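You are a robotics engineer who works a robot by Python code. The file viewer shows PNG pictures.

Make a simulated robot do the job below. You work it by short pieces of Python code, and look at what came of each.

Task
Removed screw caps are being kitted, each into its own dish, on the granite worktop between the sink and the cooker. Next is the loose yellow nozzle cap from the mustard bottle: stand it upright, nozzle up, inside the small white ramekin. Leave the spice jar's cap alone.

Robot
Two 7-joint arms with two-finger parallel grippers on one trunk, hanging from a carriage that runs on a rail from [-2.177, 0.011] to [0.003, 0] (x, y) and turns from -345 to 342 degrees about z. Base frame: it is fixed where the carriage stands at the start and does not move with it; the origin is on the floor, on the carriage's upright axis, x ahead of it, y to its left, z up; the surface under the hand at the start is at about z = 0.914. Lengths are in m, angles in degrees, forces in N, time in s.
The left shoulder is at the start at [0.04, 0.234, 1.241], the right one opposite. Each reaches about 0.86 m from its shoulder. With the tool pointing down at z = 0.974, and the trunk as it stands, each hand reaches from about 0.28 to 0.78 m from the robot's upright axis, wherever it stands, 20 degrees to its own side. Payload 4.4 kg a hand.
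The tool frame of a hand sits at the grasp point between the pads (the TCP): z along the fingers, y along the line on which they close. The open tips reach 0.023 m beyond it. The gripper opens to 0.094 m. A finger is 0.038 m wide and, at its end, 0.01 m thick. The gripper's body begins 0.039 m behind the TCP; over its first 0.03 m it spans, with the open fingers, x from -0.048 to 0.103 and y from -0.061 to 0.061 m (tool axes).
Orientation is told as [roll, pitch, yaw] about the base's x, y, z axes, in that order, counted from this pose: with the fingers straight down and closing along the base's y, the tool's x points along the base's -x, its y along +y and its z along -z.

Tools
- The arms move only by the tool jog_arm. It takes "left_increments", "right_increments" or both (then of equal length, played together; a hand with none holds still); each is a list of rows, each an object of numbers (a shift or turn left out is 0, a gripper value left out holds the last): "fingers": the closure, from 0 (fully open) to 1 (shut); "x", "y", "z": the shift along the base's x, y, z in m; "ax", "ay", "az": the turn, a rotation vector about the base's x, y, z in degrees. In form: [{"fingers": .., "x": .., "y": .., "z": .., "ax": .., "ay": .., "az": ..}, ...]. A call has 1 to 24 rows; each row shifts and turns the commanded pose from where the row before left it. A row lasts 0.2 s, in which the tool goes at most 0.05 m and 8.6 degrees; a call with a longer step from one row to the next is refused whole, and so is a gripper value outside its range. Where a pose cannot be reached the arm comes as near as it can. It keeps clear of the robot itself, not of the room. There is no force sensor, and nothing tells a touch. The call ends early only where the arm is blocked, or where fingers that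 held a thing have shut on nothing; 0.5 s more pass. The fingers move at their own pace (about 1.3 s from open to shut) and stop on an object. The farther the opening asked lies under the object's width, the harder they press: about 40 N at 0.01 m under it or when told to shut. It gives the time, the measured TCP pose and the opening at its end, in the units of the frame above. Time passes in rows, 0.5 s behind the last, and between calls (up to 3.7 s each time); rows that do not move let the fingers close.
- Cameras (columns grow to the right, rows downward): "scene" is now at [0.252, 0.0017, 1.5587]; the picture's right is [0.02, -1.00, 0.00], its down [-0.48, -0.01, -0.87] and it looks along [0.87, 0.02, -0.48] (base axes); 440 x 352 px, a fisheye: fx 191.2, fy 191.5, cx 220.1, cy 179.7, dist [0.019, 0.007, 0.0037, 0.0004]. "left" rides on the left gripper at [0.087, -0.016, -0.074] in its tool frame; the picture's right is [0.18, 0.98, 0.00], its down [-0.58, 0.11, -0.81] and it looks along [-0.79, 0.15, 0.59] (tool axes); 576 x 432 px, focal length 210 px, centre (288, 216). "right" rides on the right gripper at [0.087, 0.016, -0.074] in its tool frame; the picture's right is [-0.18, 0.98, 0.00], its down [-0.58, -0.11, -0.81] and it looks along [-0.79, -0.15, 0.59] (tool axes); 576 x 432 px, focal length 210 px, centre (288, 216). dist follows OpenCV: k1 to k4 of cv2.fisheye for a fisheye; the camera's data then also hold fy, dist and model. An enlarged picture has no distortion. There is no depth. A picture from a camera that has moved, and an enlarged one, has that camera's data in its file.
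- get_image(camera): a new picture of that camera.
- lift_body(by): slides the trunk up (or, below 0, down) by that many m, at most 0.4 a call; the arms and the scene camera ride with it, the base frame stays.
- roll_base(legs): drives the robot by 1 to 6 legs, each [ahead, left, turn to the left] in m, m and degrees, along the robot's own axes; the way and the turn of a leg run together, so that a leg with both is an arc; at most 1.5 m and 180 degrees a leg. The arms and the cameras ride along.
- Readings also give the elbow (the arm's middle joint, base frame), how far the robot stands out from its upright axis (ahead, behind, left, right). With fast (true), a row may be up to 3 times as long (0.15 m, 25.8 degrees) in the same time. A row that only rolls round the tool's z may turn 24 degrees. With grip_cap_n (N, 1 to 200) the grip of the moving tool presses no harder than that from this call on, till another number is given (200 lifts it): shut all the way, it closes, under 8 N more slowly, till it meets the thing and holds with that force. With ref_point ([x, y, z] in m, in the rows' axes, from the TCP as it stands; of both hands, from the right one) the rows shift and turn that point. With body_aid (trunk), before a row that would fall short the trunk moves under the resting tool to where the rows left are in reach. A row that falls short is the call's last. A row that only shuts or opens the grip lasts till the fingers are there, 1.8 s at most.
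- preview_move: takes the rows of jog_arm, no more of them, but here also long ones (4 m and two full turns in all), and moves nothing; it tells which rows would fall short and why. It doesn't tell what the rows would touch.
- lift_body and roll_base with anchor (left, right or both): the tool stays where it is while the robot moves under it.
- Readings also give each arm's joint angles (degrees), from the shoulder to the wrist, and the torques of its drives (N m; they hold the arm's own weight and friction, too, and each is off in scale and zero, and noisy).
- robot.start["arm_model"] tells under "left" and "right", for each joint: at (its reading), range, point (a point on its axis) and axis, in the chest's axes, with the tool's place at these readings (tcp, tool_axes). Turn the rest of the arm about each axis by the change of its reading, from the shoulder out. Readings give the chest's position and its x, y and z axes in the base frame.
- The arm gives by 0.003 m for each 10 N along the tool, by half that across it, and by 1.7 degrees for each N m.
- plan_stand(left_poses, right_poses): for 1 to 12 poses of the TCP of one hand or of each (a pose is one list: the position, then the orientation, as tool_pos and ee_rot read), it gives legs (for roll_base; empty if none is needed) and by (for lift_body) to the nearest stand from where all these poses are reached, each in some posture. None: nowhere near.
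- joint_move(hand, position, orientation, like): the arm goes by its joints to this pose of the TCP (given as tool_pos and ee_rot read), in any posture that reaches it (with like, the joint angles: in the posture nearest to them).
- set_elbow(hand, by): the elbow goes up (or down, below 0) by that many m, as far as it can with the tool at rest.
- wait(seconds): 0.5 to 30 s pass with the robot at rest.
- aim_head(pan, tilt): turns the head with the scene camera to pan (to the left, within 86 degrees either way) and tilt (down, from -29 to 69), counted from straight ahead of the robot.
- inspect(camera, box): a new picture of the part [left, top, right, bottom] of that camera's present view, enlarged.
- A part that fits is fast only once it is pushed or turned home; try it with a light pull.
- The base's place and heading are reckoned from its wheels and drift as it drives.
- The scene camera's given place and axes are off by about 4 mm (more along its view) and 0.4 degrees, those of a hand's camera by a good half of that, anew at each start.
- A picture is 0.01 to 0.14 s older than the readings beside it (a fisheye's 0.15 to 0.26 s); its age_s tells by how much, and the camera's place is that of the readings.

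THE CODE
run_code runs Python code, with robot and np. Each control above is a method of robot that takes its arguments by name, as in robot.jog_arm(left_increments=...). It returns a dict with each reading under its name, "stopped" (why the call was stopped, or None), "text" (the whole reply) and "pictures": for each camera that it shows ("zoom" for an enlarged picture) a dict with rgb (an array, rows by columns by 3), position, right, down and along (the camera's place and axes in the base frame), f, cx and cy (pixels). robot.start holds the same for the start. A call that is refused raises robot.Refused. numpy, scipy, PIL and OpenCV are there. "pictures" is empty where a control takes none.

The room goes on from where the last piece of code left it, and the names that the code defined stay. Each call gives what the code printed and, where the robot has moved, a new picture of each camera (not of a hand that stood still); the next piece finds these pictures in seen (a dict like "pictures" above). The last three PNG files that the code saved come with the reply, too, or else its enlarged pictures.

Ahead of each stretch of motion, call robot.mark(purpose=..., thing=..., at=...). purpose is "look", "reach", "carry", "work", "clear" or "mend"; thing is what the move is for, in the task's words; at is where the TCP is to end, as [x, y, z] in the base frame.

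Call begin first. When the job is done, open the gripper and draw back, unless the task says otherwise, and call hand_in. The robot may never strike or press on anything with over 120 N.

Request:
begin()

```text
The code runs in /workdir/runs/start0.
time_s: 0.0
left_tool_pos: [0.5714, 0.2239, 1.2343]
left_ee_rot: [0.0, -0.1, 0.0]
left_finger_gap: 0.0942
left_joint angles: [101.4, 38.5, -82.4, 86.4, -81.7, 105.2, -130.3]
left_joint torques: [22.57, -0.21, 7.69, -1.57, 0.21, 0.01, 0.18]
left_elbow: [0.345, 0.4438, 1.308]
right_tool_pos: [0.5854, -0.2351, 1.1893]
right_ee_rot: [-0.1, 0.0, 0.1]
right_finger_gap: 0.0942
right_joint angles: [94.9, 39.3, -79.6, 86.0, -87.1, 103.7, -132.6]
right_joint torques: [18.31, -1.14, 7.93, -1.19, -0.21, -0.28, 0.08]
right_elbow: [0.3521, -0.4465, 1.2758]
trunk travel left (down, up): [-0.458, 0.312]
robot x, y, heading: [0.002, 0.0028, 0.0]
stands out: [0.639, 0.094, 0.518, 0.525]
chest position: [0.0003, 0.0007, 1.2407]
chest axes: [[1.0, 0.0, 0.0], [0.0, 1.0, 0.0], [0.0, 0.0, 1.0]]
head pan, tilt: [1.0, 29.0]
at 0 s; pictures: scene, right, left
```

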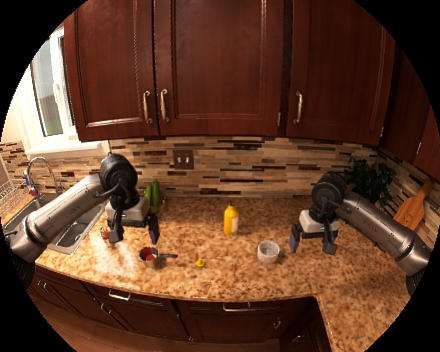

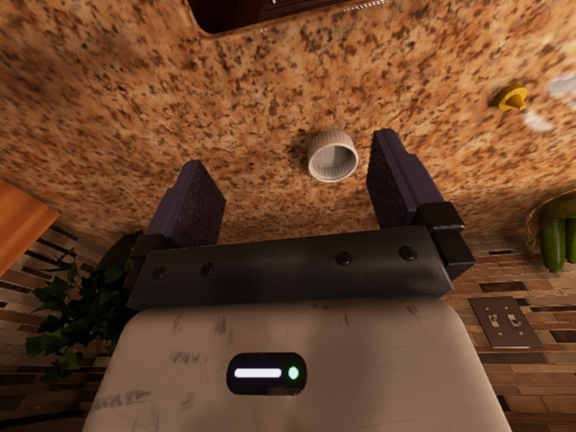

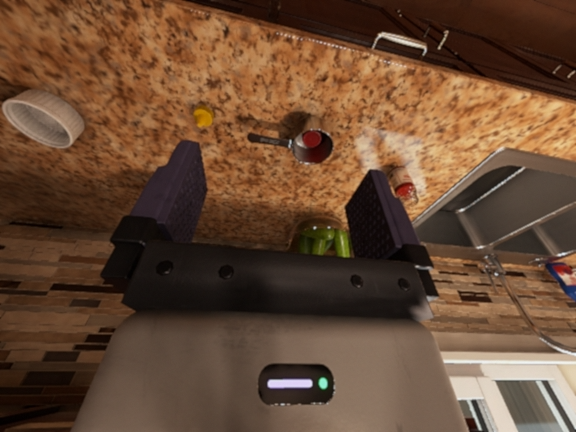

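```python
from PIL import Image
import cv2
S=robot.start
print(S.keys())
for k,p in S['pictures'].items():
    print(k,{a:(b if a!='rgb' else b.shape) for a,b in p.items()})
print(S['arm_model'])
z1=robot.inspect(camera='scene',box=[130,190,300,290])
z2=robot.inspect(camera='scene',box=[180,243,220,279])
z3=robot.inspect(camera='scene',box=[245,232,293,272])
for z in (z1,z2,z3):
    print(z['text']); print({a:(b if a!='rgb' else b.shape) for a,b in z['pictures']['zoom'].items()})
```

```text
dict_keys(['stopped', 'text', 'time_s', 'left_tool_pos', 'left_ee_rot', 'left_finger_gap', 'left_joint angles', 'left_joint torques', 'left_elbow', 'right_tool_pos', 'right_ee_rot', 'right_finger_gap', 'right_joint angles', 'right_joint torques', 'right_elbow', 'trunk travel left (down, up)', 'robot x, y, heading', 'stands out', 'chest position', 'chest axes', 'head pan, tilt', 'pictures', 'arm_model'])
scene {'position': array([0.252 , 0.0017, 1.5587]), 'right': array([ 0.0183, -0.9998,  0.    ]), 'down': array([-0.4843, -0.0089, -0.8749]), 'along': array([ 0.8747,  0.016 , -0.4843]), 'f': 191.2, 'cx': 220.1, 'cy': 179.7, 'fy': 191.5, 'dist': array([0.019 , 0.007 , 0.0037, 0.0004]), 'model': 'fisheye', 'age_s': 0.157, 'rgb': (352, 440, 3)}
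right {'position': array([ 0.4975, -0.221 ,  1.2618]), 'right': array([1.850e-01, 9.828e-01, 4.000e-04]), 'down': array([ 0.5818, -0.1099,  0.8059]), 'along': array([ 0.792 , -0.149 , -0.5921]), 'f': 209.7, 'cx': 288.0, 'cy': 216.0, 'age_s': 0.021, 'rgb': (432, 576, 3)}
left {'position': array([0.4852, 0.2081, 1.3078]), 'right': array([-1.828e-01,  9.832e-01, -9.000e-04]), 'down': array([0.5814, 0.1089, 0.8063]), 'along': array([ 0.7928,  0.1468, -0.5915]), 'f': 209.7, 'cx': 288.0, 'cy': 216.0, 'age_s': 0.023, 'rgb': (432, 576, 3)}
{'left': {'at': [101.42, 38.45, -82.35, 86.41, -81.72, 105.16, -130.32], 'range': [[-66.0, 170.0], [-23.0, 147.0], [-147.0, 147.0], [2.0, 144.0], [-164.0, 164.0], [-115.0, 115.0], [-172.0, 172.0]], 'point': [[0.04, 0.1614, 0.0], [0.04, 0.2344, 0.0], [0.1262, 0.3042, 0.0174], [0.3455, 0.443, 0.066], [0.4334, 0.3873, 0.0976], [0.5717, 0.2244, 0.1555], [0.5717, 0.2244, 0.1005]], 'axis': [[0.0, -1.0, 0.0], [-0.1979, 0.0, 0.9802], [-0.7676, -0.6219, -0.155], [0.2773, -0.1042, -0.9551], [-0.6247, 0.7357, -0.2616], [0.7622, 0.6473, 0.0], [0.0, 0.0001, 1.0]], 'slides': [False, False, False, False, False, False, False], 'tcp': [0.5717, 0.2244, -0.0065], 'tool_axes': [[-1.0, -0.0003, 0.0], [-0.0003, 1.0, -0.0001], [0.0, -0.0001, -1.0]]}, 'right': {'at': [94.86, 39.34, -79.58, 86.04, -87.1, 103.67, -132.59], 'range': [[-66.0, 170.0], [-23.0, 147.0], [-147.0, 147.0], [2.0, 144.0], [-164.0, 164.0], [-115.0, 115.0], [-172.0, 172.0]], 'point': [[0.04, -0.1614, 0.0], [0.04, -0.2343, 0.0], [0.1266, -0.3056, 0.0074], [0.3475, -0.448, 0.0318], [0.4388, -0.3949, 0.058], [0.5844, -0.2366, 0.1105], [0.5844, -0.2366, 0.0555]], 'axis': [[0.0, -1.0, 0.0], [0.0847, 0.0, -0.9964], [0.7706, -0.6339, 0.0655], [-0.1975, -0.1399, 0.9703], [0.6577, 0.7151, 0.2369], [-0.736,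 0.677, 0.0], [0.0004, 0.0004, -1.0]], 'slides': [False, False, False, False, False, False, False], 'tcp': [0.5844, -0.2366, -0.0515], 'tool_axes': [[-1.0, 0.0002, -0.0004], [0.0002, 1.0, 0.0004], [0.0004, 0.0004, -1.0]]}}
2.15 times; it has an f, cx and cy of its own
{'position': array([0.252 , 0.0017, 1.5587]), 'right': array([ 0.0183, -0.9998,  0.    ]), 'down': array([-0.4843, -0.0089, -0.8749]), 'along': array([ 0.8747,  0.016 , -0.4843]), 'f': 411.1, 'cx': 235.0, 'cy': 65.2, 'age_s': 0.157, 'rgb': (440, 440, 3)}
8.58 times; it has an f, cx and cy of its own
{'position': array([0.252 , 0.0017, 1.5587]), 'right': array([ 0.0183, -0.9998,  0.    ]), 'down': array([-0.4843, -0.0089, -0.8749]), 'along': array([ 0.8747,  0.016 , -0.4843]), 'f': 1641.4, 'cx': 411.4, 'cy': -533.0, 'age_s': 0.157, 'rgb': (440, 440, 3)}
7.70 times; it has an f, cx and cy of its own
{'position': array([0.252 , 0.0017, 1.5587]), 'right': array([ 0.0183, -0.9998,  0.    ]), 'down': array([-0.4843, -0.0089, -0.8749]), 'along': array([ 0.8747,  0.016 , -0.4843]), 'f': 1472.6, 'cx': -197.6, 'cy': -390.1, 'age_s': 0.157, 'rgb': (440, 440, 3)}
at 0 s; pictures: 002_zoom.png, 003_zoom.png, 004_zoom.png
```

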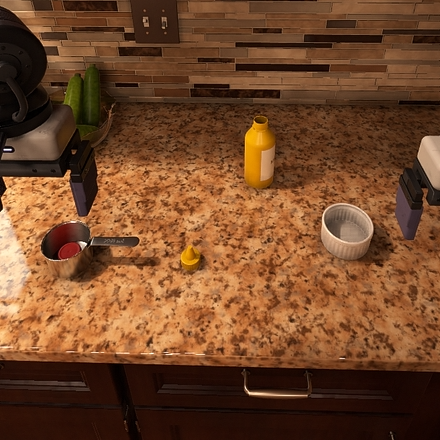

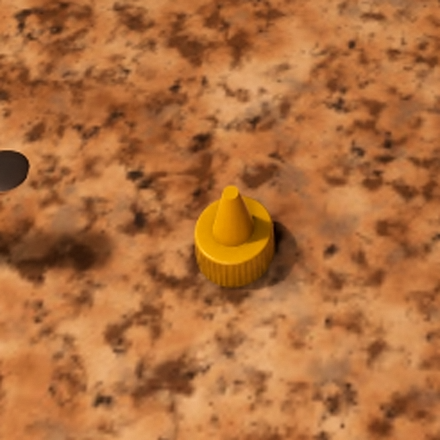

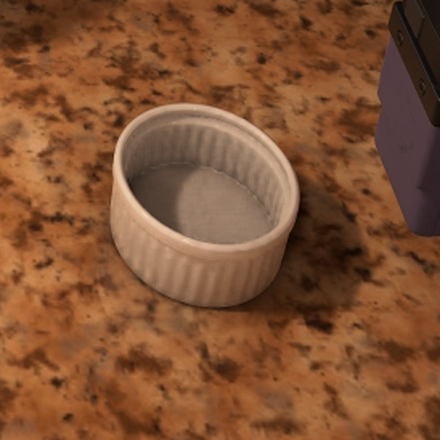

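```python
Z={}
Z['s_cap']=z2['pictures']['zoom'];Z['s_ram']=z3['pictures']['zoom']
Z['r_ram']=robot.inspect(camera='right',box=[290,120,375,190])['pictures']['zoom']
Z['r_cap']=robot.inspect(camera='right',box=[475,70,550,126])['pictures']['zoom']
Z['l_cap']=robot.inspect(camera='left',box=[168,90,240,144])['pictures']['zoom']
for k,p in Z.items(): print(k,{a:(b if a!='rgb' else b.shape) for a,b in p.items()})
```

```text
s_cap {'position': array([0.252 , 0.0017, 1.5587]), 'right': array([ 0.0183, -0.9998,  0.    ]), 'down': array([-0.4843, -0.0089, -0.8749]), 'along': array([ 0.8747,  0.016 , -0.4843]), 'f': 1641.4, 'cx': 411.4, 'cy': -533.0, 'age_s': 0.157, 'rgb': (440, 440, 3)}
s_ram {'position': array([0.252 , 0.0017, 1.5587]), 'right': array([ 0.0183, -0.9998,  0.    ]), 'down': array([-0.4843, -0.0089, -0.8749]), 'along': array([ 0.8747,  0.016 , -0.4843]), 'f': 1472.6, 'cx': -197.6, 'cy': -390.1, 'age_s': 0.157, 'rgb': (440, 440, 3)}
r_ram {'position': array([ 0.4975, -0.221 ,  1.2618]), 'right': array([1.850e-01, 9.828e-01, 4.000e-04]), 'down': array([ 0.5818, -0.1099,  0.8059]), 'along': array([ 0.792 , -0.149 , -0.5921]), 'f': 1293.9, 'cx': 13.4, 'cy': 592.5, 'age_s': 0.021, 'rgb': (432, 576, 3)}
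r_cap {'position': array([ 0.4975, -0.221 ,  1.2618]), 'right': array([1.850e-01, 9.828e-01, 4.000e-04]), 'down': array([ 0.5818, -0.1099,  0.8059]), 'along': array([ 0.792 , -0.149 , -0.5921]), 'f': 1610.2, 'cx': -1436.2, 'cy': 1122.2, 'age_s': 0.021, 'rgb': (432, 576, 3)}
l_cap {'position': array([0.4852, 0.2081, 1.3078]), 'right': array([-1.828e-01,  9.832e-01, -9.000e-04]), 'down': array([0.5814, 0.1089, 0.8063]), 'along': array([ 0.7928,  0.1468, -0.5915]), 'f': 1677.3, 'cx': 960.0, 'cy': 1008.0, 'age_s': 0.023, 'rgb': (432, 576, 3)}
at 0 s; pictures: 005_zoom.png, 006_zoom.png, 007_zoom.png
```

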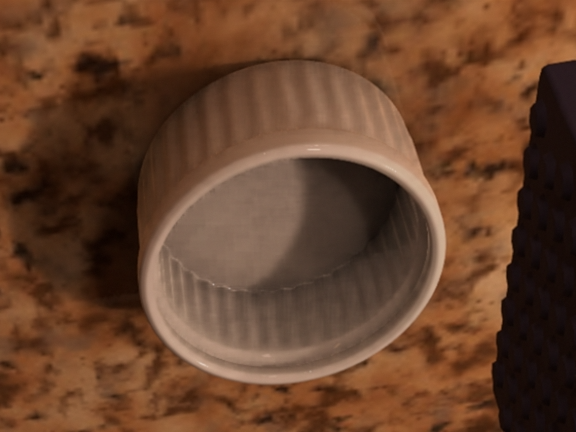

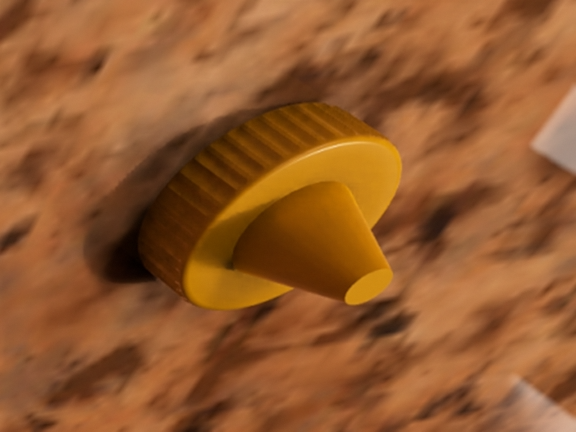

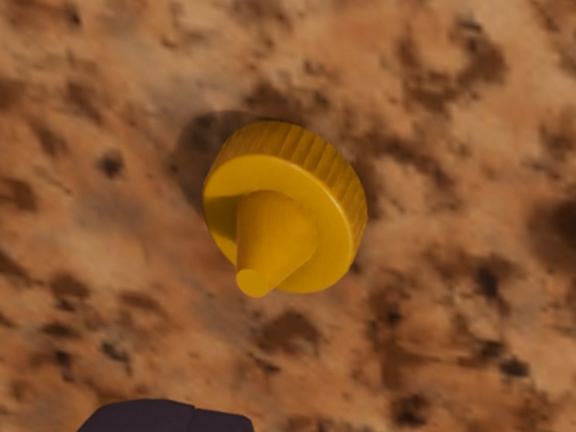

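```python
def ray(p,u,v):
    d=p['along']+p['right']*(u-p['cx'])/p['f']+p['down']*(v-p['cy'])/p['f']
    return np.array(p['position']),d/np.linalg.norm(d)
def tri(obs):
    A=np.zeros((3,3));b=np.zeros(3)
    R=[ray(*o) for o in obs]
    for o,d in R:
        M=np.eye(3)-np.outer(d,d);A+=M;b+=M@o
    x=np.linalg.solve(A,b)
    return x,[np.linalg.norm(np.cross(x-o,d)) for o,d in R]
def onz(p,u,v,z):
    o,d=ray(p,u,v);return o+d*(z-o[2])/d[2]
def proj(p,X):
    X=np.atleast_2d(X)-p['position']
    w=X@p['along'];return np.c_[p['cx']+p['f']*(X@p['right'])/w,p['cy']+p['f']*(X@p['down'])/w]
print('tip',tri([(Z['s_cap'],230.5,192),(Z['r_cap'],368.5,286.5),(Z['l_cap'],252,283)]))
print('tip hands',tri([(Z['r_cap'],368.5,286.5),(Z['l_cap'],252,283)]))
Z['l_ram']=robot.inspect(camera='left',box=[0,80,100,155])['pictures']['zoom']
from scipy.optimize import least_squares
def circfit(p,pts,z):
    P=np.array([onz(p,u,v,z)[:2] for u,v in pts])
    r=least_squares(lambda c:np.linalg.norm(P-c[:2],axis=1)-c[2],[*P.mean(0),0.02])
    return r.x.round(4),np.abs(r.fun).max().round(4)
rim_s=[(113,170),(130,122),(180,103),(240,117),(285,160),(299,200),(280,240),(235,252),(180,240),(135,208)]
rim_r=[(139,275),(165,215),(230,163),(310,143),(390,160),(435,205),(445,245),(420,310),(350,366),(275,384),(200,367),(155,325)]
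for z in (0.95,0.955,0.96,0.965,0.97):
    print(z,circfit(Z['s_ram'],rim_s,z),circfit(Z['r_ram'],rim_r,z))
top_l=[(204,200),(215,170),(255,154),(300,166),(338,200),(353,245),(340,280),(305,293),(220,246)]
top_r=[(184,280),(200,235),(250,182),(310,148),(360,138),(395,150),(402,175),(385,212),(280,297),(225,309),(193,301)]
for z in (0.925,0.93,0.935):
    print(z,circfit(Z['l_cap'],top_l,z),circfit(Z['r_cap'],top_r,z))
```

```text
tip (array([0.71402845, 0.08866699, 0.95199461]), [np.float64(0.002872130708094373), np.float64(0.002339997586794535), np.float64(0.0046169292068945385)])
tip hands (array([0.71493338, 0.08967153, 0.95280125]), [np.float64(0.0033392853718357037), np.float64(0.0033392853718356755)])
0.95 (array([ 0.7678, -0.192 ,  0.0454]), np.float64(0.0018)) (array([ 0.7691, -0.1861,  0.0457]), np.float64(0.0012))
0.955 (array([ 0.7636, -0.1904,  0.045 ]), np.float64(0.0018)) (array([ 0.7648, -0.1866,  0.0449]), np.float64(0.0011))
0.96 (array([ 0.7593, -0.1889,  0.0447]), np.float64(0.0018)) (array([ 0.7604, -0.1872,  0.0442]), np.float64(0.0011))
0.965 (array([ 0.7551, -0.1873,  0.0443]), np.float64(0.0018)) (array([ 0.7561, -0.1878,  0.0435]), np.float64(0.0011))
0.97 (array([ 0.7508, -0.1857,  0.0439]), np.float64(0.0018)) (array([ 0.7517, -0.1883,  0.0427]), np.float64(0.0011))
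0.925 (array([0.721 , 0.0883, 0.0168]), np.float64(0.0002)) (array([0.7134, 0.0917, 0.0168]), np.float64(0.0006))
0.93 (array([0.7179, 0.0898, 0.0166]), np.float64(0.0002)) (array([0.7102, 0.087 , 0.0165]), np.float64(0.0006))
0.935 (array([0.7148, 0.0914, 0.0164]), np.float64(0.0002)) (array([0.707 , 0.0824, 0.0163]), np.float64(0.0005))
at 0 s; pictures: 008_zoom.png
```

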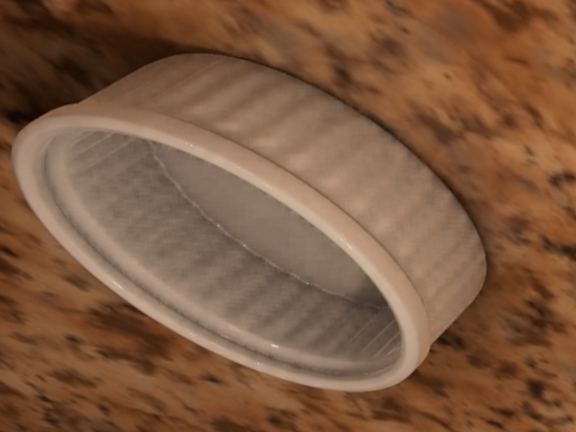

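```python
Z['s_lg']=robot.inspect(camera='scene',box=[100,190,170,255])['pictures']['zoom']
Z['s_rg']=robot.inspect(camera='scene',box=[280,200,345,262])['pictures']['zoom']
Z['l_f']=robot.inspect(camera='left',box=[80,120,460,330])['pictures']['zoom']
```

```text
at 0 s; pictures: 009_zoom.png, 010_zoom.png, 011_zoom.png
```

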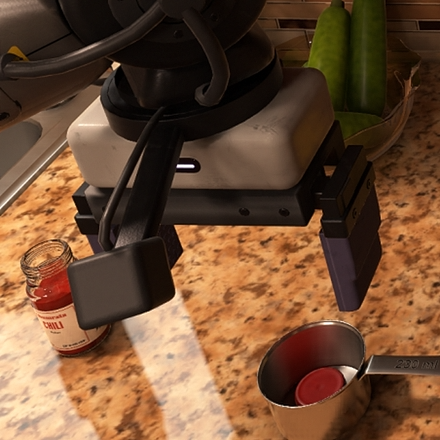

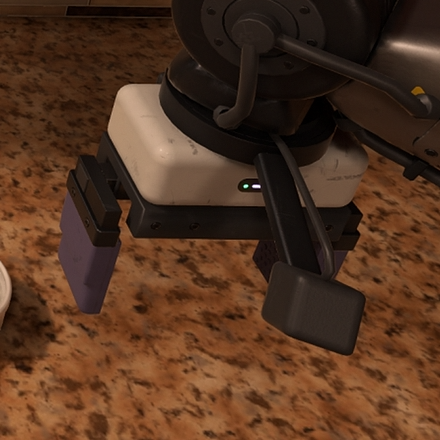

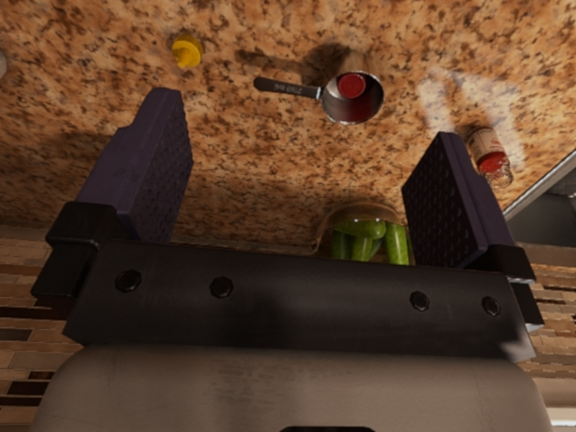

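```python
from scipy.spatial.transform import Rotation as Rot
R0=np.diag([-1.,1,-1])
def toolR(rpy): return Rot.from_euler('xyz',rpy,degrees=True).as_matrix()@R0
Z['l_f1']=robot.inspect(camera='left',box=[90,130,250,250])['pictures']['zoom']
Z['l_f2']=robot.inspect(camera='left',box=[320,160,480,280])['pictures']['zoom']
Z['r_f2']=robot.inspect(camera='right',box=[330,120,510,255])['pictures']['zoom']
def ontool(p,u,v,tp,rpy,axis,val):
    R=toolR(rpy);o,d=ray(p,u,v);o=R.T@(o-np.array(tp));d=R.T@d
    return o+d*(val-o[axis])/d[axis]
for uv in [(180,91),(153,89),(131,126),(119,129),(76,201),(66,203),(113,209),(47,238),(100,242),(132,215)]:
    print(uv,ontool(Z['l_f'],*uv,S['left_tool_pos'],S['left_ee_rot'],0,0.019).round(4))
```

```text
(180, 91) [ 0.019  -0.047   0.0146]
(153, 89) [ 0.019  -0.0548  0.0135]
(131, 126) [ 0.019  -0.0556 -0.0041]
(119, 129) [ 0.019  -0.0581 -0.0058]
(76, 201) [ 0.019  -0.0588 -0.0305]
(66, 203) [ 0.019  -0.0605 -0.0313]
(113, 209) [ 0.019  -0.0506 -0.0317]
(47, 238) [ 0.019  -0.0603 -0.0403]
(100, 242) [ 0.019  -0.0501 -0.0402]
(132, 215) [ 0.019  -0.0461 -0.0328]
at 0 s; pictures: 012_zoom.png, 013_zoom.png, 014_zoom.png
```

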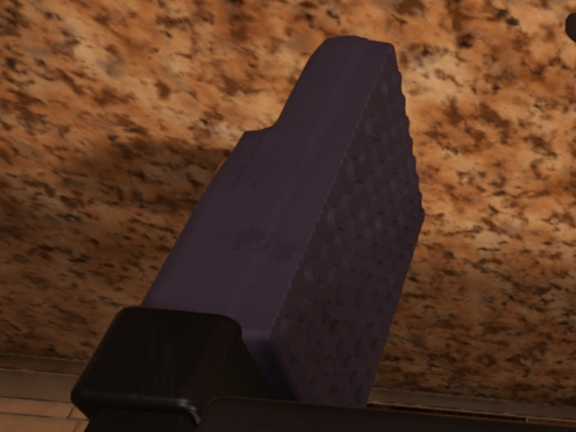

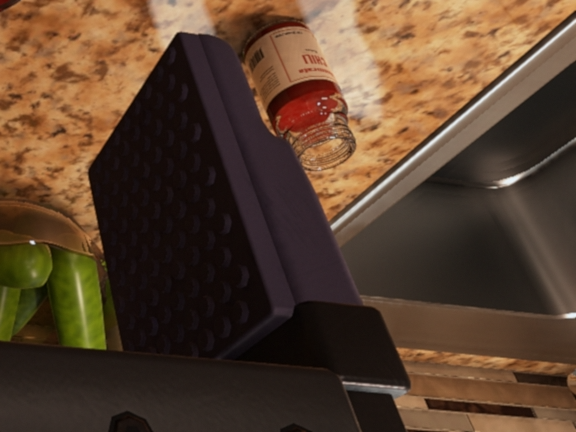

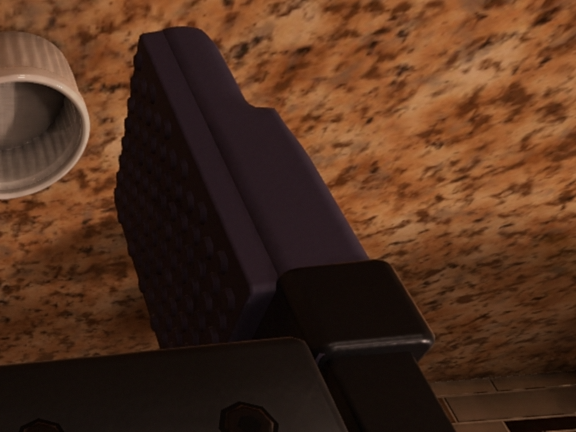

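```python
for uv in [(178,34),(89,170),(277,312),(130,340),(215,357)]:
    print(uv,ontool(Z['l_f2'],*uv,S['left_tool_pos'],S['left_ee_rot'],1,0.0471).round(4))
for uv in [(393,45),(424,215),(274,335),(368,405)]:
    print(uv,ontool(Z['l_f1'],*uv,S['left_tool_pos'],S['left_ee_rot'],1,-0.0471).round(4))
for uv in [(139,36),(116,200),(251,287)]:
    print(uv,ontool(Z['r_f2'],*uv,S['right_tool_pos'],S['right_ee_rot'],1,0.0471).round(4))
def circ(c,r,z,n=80):
    t=np.linspace(0,2*np.pi,n);return np.c_[c[0]+r*np.cos(t),c[1]+r*np.sin(t),np.full(n,z)]
def draw(p,curves,name,s=2):
    im=cv2.resize(np.ascontiguousarray(p['rgb']),None,fx=s,fy=s,interpolation=cv2.INTER_CUBIC)
    cols=[(0,255,0),(0,200,255),(255,0,255),(255,255,255),(255,0,0),(0,0,255)]
    for i,c in enumerate(curves):
        q=proj(p,c)*s
        cv2.polylines(im,[np.round(q).astype(np.int32)],False,cols[i%6],1,cv2.LINE_AA)
    Image.fromarray(im).save(name)
c=(0.7585,-0.1875)
draw(Z['r_ram'],[circ(c,.044,.962),circ(c,.039,.963),circ(c,.040,.914),circ(c,.036,.921)],'a.png')
c=(0.7575,-0.188)
draw(Z['s_ram'],[circ(c,.044,.962),circ(c,.039,.963),circ(c,.040,.914),circ(c,.036,.921)],'b.png')
c=(0.719,0.0893)
draw(Z['l_cap'],[circ(c,.0167,.928),circ(c,.0167,.914),circ(c,.009,.928),circ(c,.0035,.953)],'c.png')
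```

```text
(178, 34) [0.0123 0.0471 0.0226]
(89, 170) [-0.0245  0.0471  0.0229]
(277, 312) [ 0.013   0.0471 -0.0293]
(130, 340) [-0.0225  0.0471 -0.016 ]
(215, 357) [-0.0012  0.0471 -0.0288]
(393, 45) [ 0.0185 -0.0471  0.0153]
(424, 215) [-0.0155 -0.0471  0.0157]
(274, 335) [ 0.0179 -0.0471 -0.0316]
(368, 405) [-0.0169 -0.0471 -0.0204]
(139, 36) [0.0175 0.0471 0.0295]
(116, 200) [-0.0198  0.0471  0.0284]
(251, 287) [ 0.0184  0.0471 -0.024 ]
at 0 s; pictures: a.png, b.png, c.png
```

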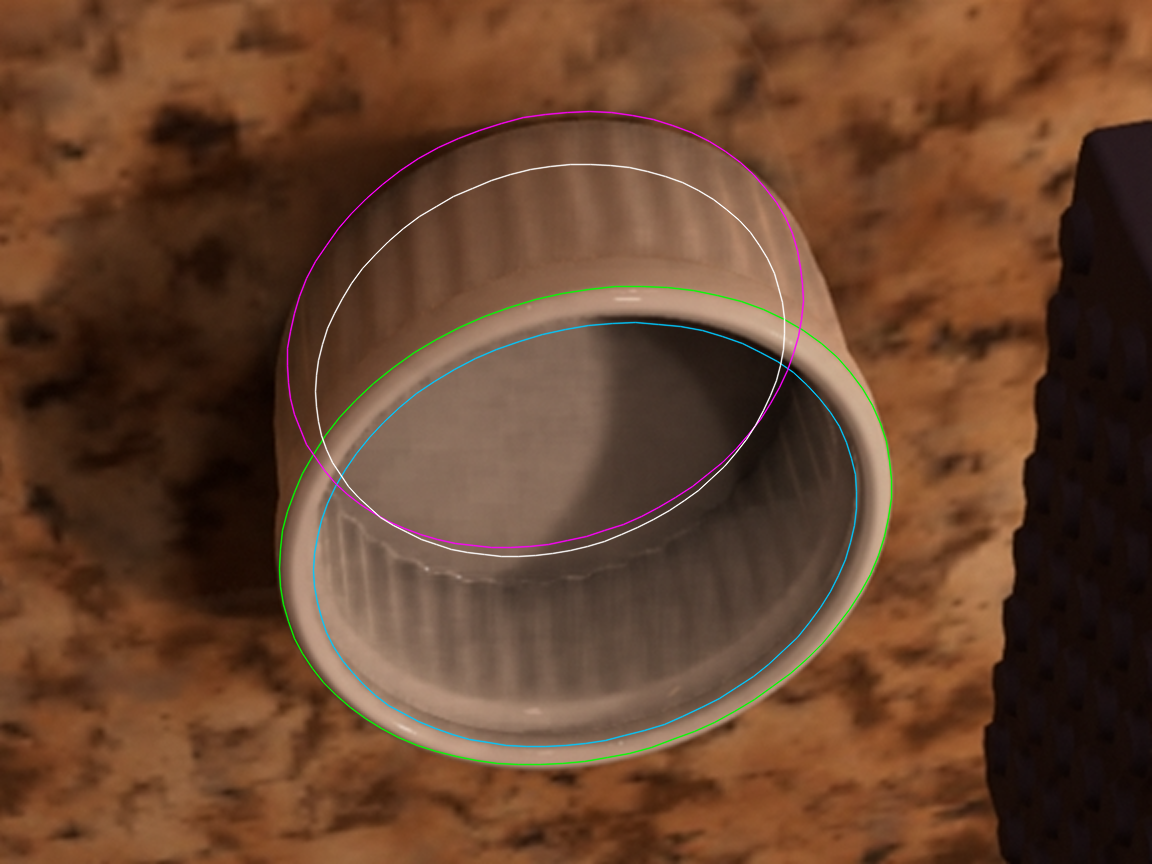

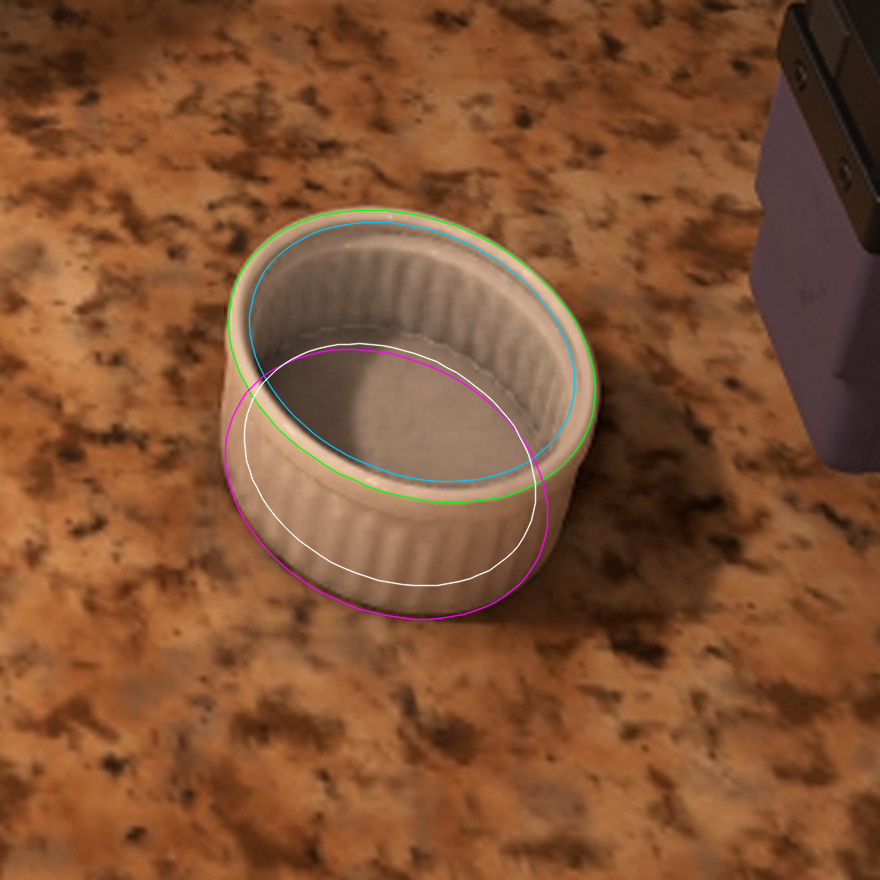

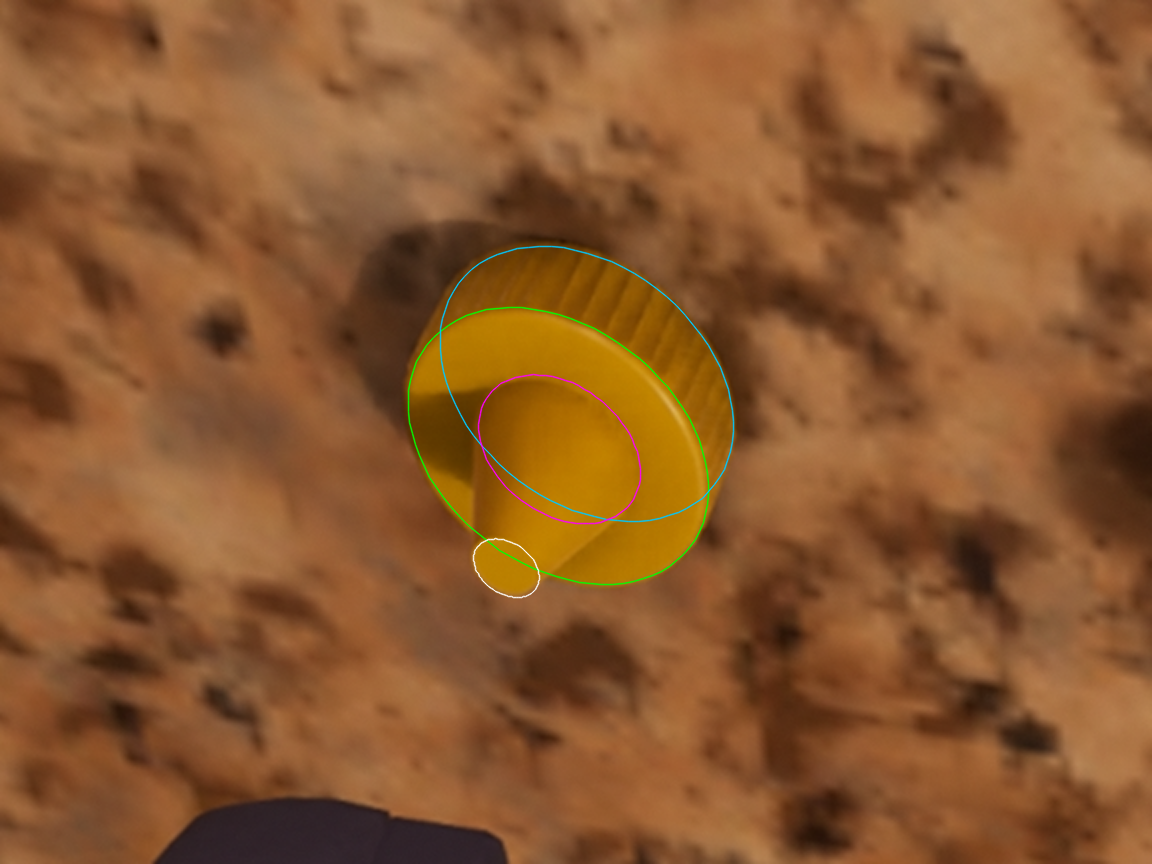

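```python
zs=z1['pictures']['zoom']
print('handle tip',tri([(zs,139,241),(Z['l_f'],254,83)]))
print('bottle base',onz(zs,259,181,0.914), 'front', onz(zs,259,189,0.914))
print('wall',onz(zs,259,104,0.914),'edge',onz(zs,259,358,0.914))
for yaw in (0,15,25):
    r=robot.plan_stand(right_poses=[[0.717,0.089,0.941,0,0,yaw],[0.717,0.089,1.02,0,0,yaw],[0.758,-0.188,1.02,0,0,yaw],[0.758,-0.188,0.945,0,0,yaw]])
    print(yaw,r['text'])
```

```text
handle tip (array([0.72479311, 0.17541261, 0.95139187]), [np.float64(0.0028402329000263436), np.float64(0.002840232900026251)])
bottle base [ 0.90429126 -0.03789123  0.914     ] front [ 0.88131419 -0.03713912  0.914     ]
wall [ 1.19601858 -0.04744033  0.914     ] edge [ 0.56102754 -0.02665518  0.914     ]
0 legs: [[0.0, 0.0, 60.0]]
by: 0.0
15 legs: [[0.0, 0.0, 60.0]]
by: 0.0
25 legs: [[0.0, 0.0, 60.0]]
by: 0.0
at 0 s; pictures: scene
```

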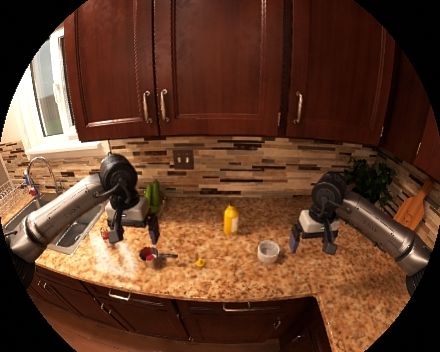

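```python
M=S['arm_model']['right']
def fk(q,M=M):
    R=np.eye(3);t=np.zeros(3);pts=[]
    for i in range(7):
        a=np.array(M['axis'][i]);p=np.array(M['point'][i])
        pts.append(R@p+t)
        Ri=Rot.from_rotvec(a/np.linalg.norm(a)*np.radians(q[i]-M['at'][i])).as_matrix()
        t=t+R@(p-Ri@p);R=R@Ri
    return R@np.array(M['tcp'])+t,R@np.array(M['tool_axes']).T,np.array(pts)
def ik(P,rpy,head,q0,dz=0):
    Rb=Rot.from_euler('z',head,degrees=True).as_matrix()
    Pc=Rb.T@(np.array(P)-np.array([0,0,1.2407+dz]));Rc=Rb.T@toolR(rpy)
    lo,hi=np.array(M['range']).T
    def f(q):
        p,R,_=fk(q);return np.r_[(p-Pc)*1000,np.degrees(Rot.from_matrix(R@Rc.T).as_rotvec())*5,(q-q0)*0.01]
    r=least_squares(f,q0,bounds=(lo,hi))
    return r.x,np.abs(r.fun[:6]).max(),(Rb@fk(r.x)[2][3]+[0,0,1.2407+dz])
for head in (20,25,30,35,40):
  for yaw in (0,25):
    q=np.array(M['at'])
    for P in ([0.717,0.089,0.941],[0.758,-0.188,0.95]):
        q,e,el=ik(P,[0,0,yaw],head,q);print(head,yaw,P,q.round(0),round(e,2),el.round(3))
# upper cabinet lower edge / counter return
zc=robot.inspect(camera='scene',box=[120,100,320,220])['pictures']['zoom']
o,d=ray(zc,220,150);print([ (o+d*(x-o[0])/d[0]).round(3) for x in (0.8,0.85,0.9)])
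```

```text
20 0 [0.717, 0.089, 0.941] [  77.   12.  -87.   38.  -98.   80. -133.] 0.0 [ 0.476 -0.124  1.161]
20 0 [0.758, -0.188, 0.95] [  76.   43.  -86.   54.  -95.   80. -149.] 0.0 [ 0.467 -0.326  1.172]
20 25 [0.717, 0.089, 0.941] [  78.   12.  -88.   38.  -97.   80. -158.] 0.0 [ 0.476 -0.124  1.162]
20 25 [0.758, -0.188, 0.95] [  80.   44.  -95.   56.  -90.   76. -172.] 2.81 [ 0.469 -0.329  1.188]
25 0 [0.717, 0.089, 0.941] [  77.   22.  -87.   50.  -98.   81. -127.] 0.0 [ 0.499 -0.148  1.16 ]
25 0 [0.758, -0.188, 0.95] [  75.   52.  -85.   61.  -95.   79. -146.] 0.0 [ 0.476 -0.341  1.175]
25 25 [0.717, 0.089, 0.941] [  77.   22.  -87.   50.  -98.   80. -152.] 0.0 [ 0.499 -0.148  1.161]
25 25 [0.758, -0.188, 0.95] [  75.   52.  -86.   61.  -94.   79. -171.] 0.0 [ 0.476 -0.34   1.177]
30 0 [0.717, 0.089, 0.941] [  76.   31.  -86.   58.  -99.   81. -123.] 0.0 [ 0.518 -0.164  1.16 ]
30 0 [0.758, -0.188, 0.95] [  73.   61.  -84.   67.  -94.   78. -144.] 0.0 [ 0.483 -0.351  1.181]
30 25 [0.717, 0.089, 0.941] [  76.   31.  -87.   58.  -98.   80. -148.] 0.0 [ 0.519 -0.164  1.162]
30 25 [0.758, -0.188, 0.95] [  73.   61.  -85.   67.  -94.   78. -169.] 0.0 [ 0.483 -0.35   1.183]
35 0 [0.717, 0.089, 0.941] [  75.   40.  -86.   66.  -98.   80. -119.] 0.0 [ 0.535 -0.176  1.162]
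35 0 [0.758, -0.188, 0.95] [  71.   69.  -85.   72.  -93.   76. -142.] 0.0 [ 0.489 -0.357  1.191]
35 25 [0.717, 0.089, 0.941] [  75.   40.  -86.   66.  -98.   80. -144.] 0.0 [ 0.535 -0.176  1.164]
35 25 [0.758, -0.188, 0.95] [  72.   69.  -86.   72.  -92.   76. -167.] 0.0 [ 0.489 -0.356  1.192]
40 0 [0.717, 0.089, 0.941] [  74.   48.  -86.   72.  -98.   79. -116.] 0.0 [ 0.549 -0.184  1.167]
40 0 [0.758, -0.188, 0.95] [  70.   77.  -86.   76.  -91.   74. -141.] 0.0 [ 0.494 -0.358  1.203]
40 25 [0.717, 0.089, 0.941] [  74.   48.  -86.   72.  -97.   79. -141.] 0.0 [ 0.549 -0.184  1.169]
40 25 [0.758, -0.188, 0.95] [  70.   77.  -87.   76.  -90.   74. -166.] 0.0 [ 0.494 -0.358  1.204]
[array([0.8  , 0.012, 1.449]), array([0.85 , 0.013, 1.439]), array([0.9  , 0.014, 1.43 ])]
at 0 s; pictures: 019_zoom.png
```

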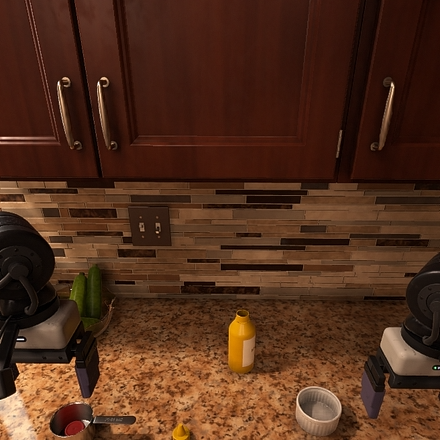

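```python
robot.mark(purpose='reach',thing='yellow nozzle cap',at=[0.717,0.089,0.941])
r=robot.roll_base(legs=[[0,0,25]])
print(r['text'])
```

```text
time_s: 1.8
left_tool_pos: [0.423, 0.4457, 1.2346]
left_ee_rot: [0.0, 0.0, 25.0]
left_finger_gap: 0.0942
left_joint angles: [101.4, 38.5, -82.3, 86.4, -81.7, 105.1, -130.3]
left_joint torques: [23.31, -0.57, 7.24, -1.49, 0.32, 0.02, 0.23]
left_elbow: [0.1254, 0.5469, 1.3073]
right_tool_pos: [0.6293, 0.0326, 1.1887]
right_ee_rot: [0.1, -0.1, 25.0]
right_finger_gap: 0.0942
right_joint angles: [94.9, 39.3, -79.6, 86.0, -87.1, 103.7, -132.6]
right_joint torques: [17.79, -0.44, 8.52, -0.49, -0.17, -0.35, 0.05]
right_elbow: [0.5054, -0.2568, 1.271]
trunk travel left (down, up): [-0.458, 0.312]
robot x, y, heading: [0.0021, 0.0007, 25.0]
stands out: [0.639, 0.094, 0.518, 0.525]
chest position: [0.0004, 0.0006, 1.2407]
chest axes: [[0.9062, 0.423, 0.0], [-0.423, 0.9062, -0.0001], [-0.0001, 0.0001, 1.0]]
head pan, tilt: [1.0, 29.0]
at 2 s; pictures: scene, right, left
```

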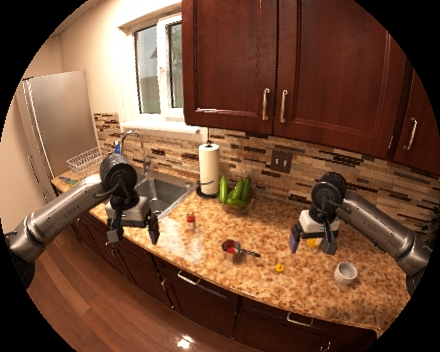

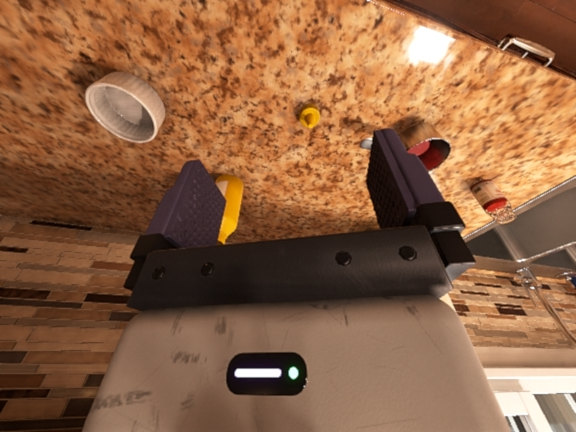

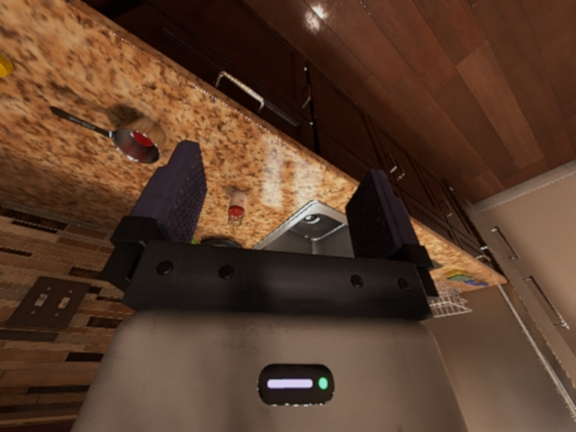

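```python
st1=r
Z['r_cap2']=robot.inspect(camera='right',box=[274,90,346,144])['pictures']['zoom']
Z['r_ram2']=robot.inspect(camera='right',box=[72,66,180,147])['pictures']['zoom']
Z['r_f1']=robot.inspect(camera='right',box=[110,145,270,265])['pictures']['zoom']
```

```text
at 2 s; pictures: 022_zoom.png, 023_zoom.png, 024_zoom.png
```

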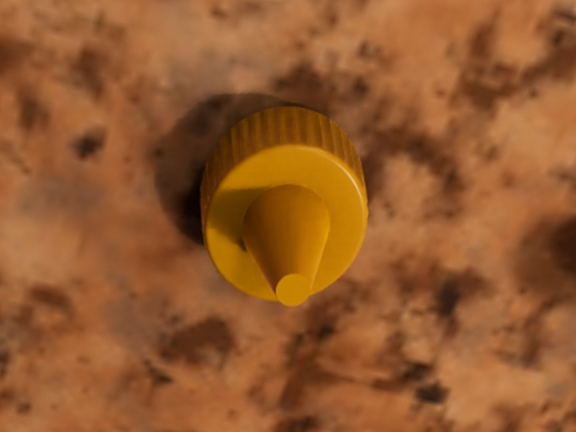

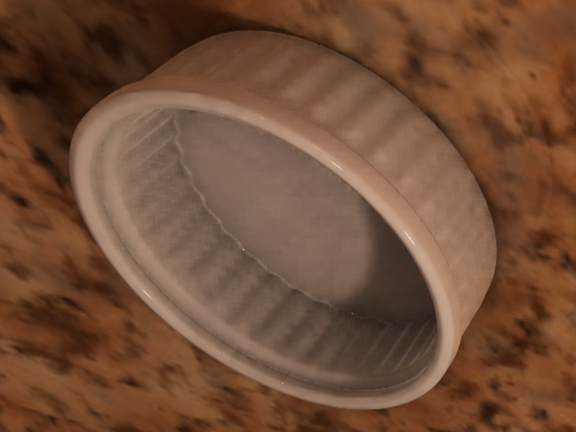

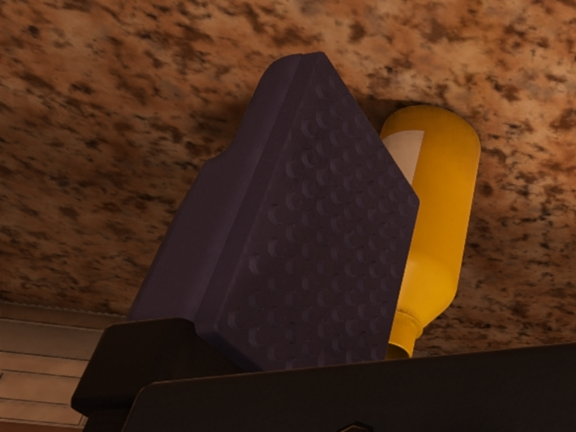

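```python
print('tip',tri([(Z['r_cap'],368.5,286.5),(Z['r_cap2'],292.5,290)]))
top2=[(206,228),(218,186),(250,155),(290,144),(330,155),(360,185),(368,217),(357,260),(325,289),(260,298),(222,273)]
for z in (0.925,0.928,0.931): print(z,circfit(Z['r_cap2'],top2,z))
rim2=[(70,160),(85,115),(130,92),(190,92),(260,114),(340,160),(410,225),(450,300),(455,345),(430,392),(370,409),(290,393),(200,347),(120,275),(80,210)]
for z in (0.955,0.96,0.965): print(z,circfit(Z['r_ram2'],rim2,z),circfit(Z['r_ram'],rim_r,z))
fl2=[(176,120),(180,155),(197,192),(222,226),(244,250),(280,279),(320,302),(353,314),(400,322),(430,320)]
fl1=[(172,257),(195,277),(213,285),(230,289),(260,291),(288,289),(325,275),(360,252),(385,222)]
for z in (0.918,0.921,0.924,0.927,0.93): print('floor',z,circfit(Z['r_ram2'],fl2,z),circfit(Z['r_ram'],fl1,z))
for uv in [(322,53),(420,201),(213,335)]:
    print(uv,ontool(Z['r_f1'],*uv,st1['right_tool_pos'],st1['right_ee_rot'],1,-0.0471).round(4),ontool(Z['r_f1'],*uv,st1['right_tool_pos'],st1['right_ee_rot'],2,0.0225).round(4))
for uv in [(139,36),(116,200),(251,287)]:
    print(uv,ontool(Z['r_f2'],*uv,S['right_tool_pos'],S['right_ee_rot'],2,0.0225).round(4))
```

```text
tip (array([0.71425087, 0.09192244, 0.94891732]), [np.float64(0.0005847254361133758), np.float64(0.0005847254361135178)])
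0.925 (array([0.7147, 0.0921, 0.0168]), np.float64(0.0004))
0.928 (array([0.7132, 0.0914, 0.0167]), np.float64(0.0004))
0.931 (array([0.7117, 0.0907, 0.0165]), np.float64(0.0004))
0.955 (array([ 0.7663, -0.1879,  0.0456]), np.float64(0.0004)) (array([ 0.7648, -0.1866,  0.0449]), np.float64(0.0011))
0.96 (array([ 0.7627, -0.1846,  0.0449]), np.float64(0.0004)) (array([ 0.7604, -0.1872,  0.0442]), np.float64(0.0011))
0.965 (array([ 0.7591, -0.1814,  0.0441]), np.float64(0.0004)) (array([ 0.7561, -0.1878,  0.0435]), np.float64(0.0011))
floor 0.918 (array([ 0.7662, -0.1879,  0.0387]), np.float64(0.0003)) (array([ 0.7647, -0.187 ,  0.0385]), np.float64(0.0003))
floor 0.921 (array([ 0.7643, -0.1862,  0.0384]), np.float64(0.0003)) (array([ 0.7624, -0.1873,  0.0381]), np.float64(0.0003))
floor 0.924 (array([ 0.7624, -0.1844,  0.0381]), np.float64(0.0003)) (array([ 0.7601, -0.1876,  0.0378]), np.float64(0.0003))
floor 0.927 (array([ 0.7605, -0.1827,  0.0377]), np.float64(0.0003)) (array([ 0.7577, -0.1879,  0.0375]), np.float64(0.0003))
floor 0.93 (array([ 0.7585, -0.181 ,  0.0374]), np.float64(0.0003)) (array([ 0.7554, -0.1882,  0.0371]), np.float64(0.0003))
(322, 53) [ 0.0197 -0.0471  0.0218] [ 0.0192 -0.0476  0.0225]
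(420, 201) [-0.0173 -0.0471  0.0222] [-0.0176 -0.0473  0.0225]
(213, 335) [ 0.0195 -0.0471 -0.0293] [-0.0572 -0.1207  0.0225]
(139, 36) [0.0223 0.0448 0.0225]
(116, 200) [-0.0135  0.0452  0.0225]
(251, 287) [-0.0482  0.0787  0.0225]
at 2 s; pictures: none, as the robot has not moved
```

```python
def rows_path(pts,n,daz=0,f0=None,f1=None):
    # smooth path through a dense polyline with eased speed
    pts=np.array(pts,float);s=np.r_[0,np.cumsum(np.linalg.norm(np.diff(pts,axis=0),axis=1))]
    t=np.linspace(0,1,n+1);e=0.5-0.5*np.cos(np.pi*t)
    P=np.c_[[np.interp(e*s[-1],s,pts[:,k]) for k in range(3)]].T
    rows=[]
    for i in range(n):
        d=P[i+1]-P[i];row=dict(x=float(d[0]),y=float(d[1]),z=float(d[2]),az=float(daz*(e[i+1]-e[i])))
        if f1 is not None: row['fingers']=float(f0+(f1-f0)*min(1,(i+1)/(n-2)))
        rows.append(row)
    return rows
def bez(*C,n=60):
    from math import comb
    C=np.array(C,float);k=len(C)-1;t=np.linspace(0,1,n)[:,None]
    return sum(comb(k,i)*t**i*(1-t)**(k-i)*C[i] for i in range(k+1))
p0=np.array(st1['right_tool_pos']);p1=np.array([0.7125,0.0915,0.99])
rows=rows_path(bez(p0,[p1[0],p1[1],1.09],p1),9,0,0,0.38)
print(robot.preview_move(right_increments=rows)['text'])
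robot.mark(purpose='reach',thing='yellow nozzle cap',at=[0.7125,0.0915,0.941])
st2=robot.jog_arm(right_increments=rows);print(st2['text'])
```

```text
every row is in reach
time_s: 3.9
left_tool_pos: [0.4227, 0.4459, 1.2346]
left_ee_rot: [0.0, 0.0, 25.1]
left_finger_gap: 0.0942
left_joint angles: [101.4, 38.4, -82.4, 86.4, -81.7, 105.2, -130.3]
left_joint torques: [22.25, -0.57, 7.7, -2.11, 0.23, -0.04, 0.09]
left_elbow: [0.1245, 0.5451, 1.3074]
right_tool_pos: [0.7129, 0.0925, 0.9915]
right_ee_rot: [0.2, -0.1, 24.9]
right_finger_gap: 0.0579
right_joint angles: [80.2, 24.0, -85.4, 54.9, -97.7, 85.2, -149.1]
right_joint torques: [21.62, 0.73, 6.46, 0.9, -0.24, -0.2, 0.13]
right_elbow: [0.5048, -0.1588, 1.1835]
right joints allow a turn about the tool's z of: [320.0, -20.0]
trunk travel left (down, up): [-0.458, 0.312]
robot x, y, heading: [0.0021, 0.0006, 25.0]
stands out: [0.737, 0.094, 0.518, 0.43]
chest position: [0.0003, 0.0006, 1.2407]
chest axes: [[0.906, 0.4233, 0.0], [-0.4233, 0.906, 0.0], [0.0, 0.0, 1.0]]
head pan, tilt: [1.0, 29.0]
at 4 s; pictures: scene, right
```

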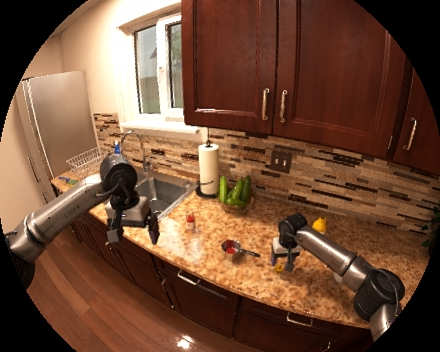

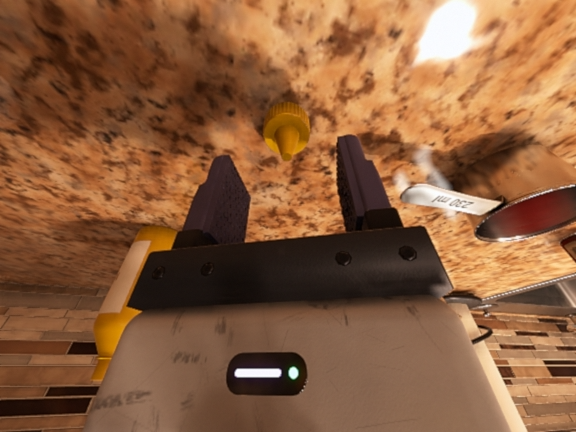

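```python
q=robot.inspect(camera='right',box=[236,92,340,170]);Z['r_cap3']=q['pictures']['zoom'];print(q.keys())
Z['r_ff']=robot.inspect(camera='right',box=[170,100,410,280])['pictures']['zoom']
Z['s_g']=robot.inspect(camera='scene',box=[250,230,310,285])['pictures']['zoom']
print(Z['r_cap3']['position'],seen['right']['position'])
```

```text
dict_keys(['stopped', 'text', '5.54 times; it has an f, cx and cy of its own', 'pictures'])
[0.6266 0.0696 1.0625] [0.6266 0.0696 1.0625]
at 4 s; pictures: 028_zoom.png, 029_zoom.png, 030_zoom.png
```

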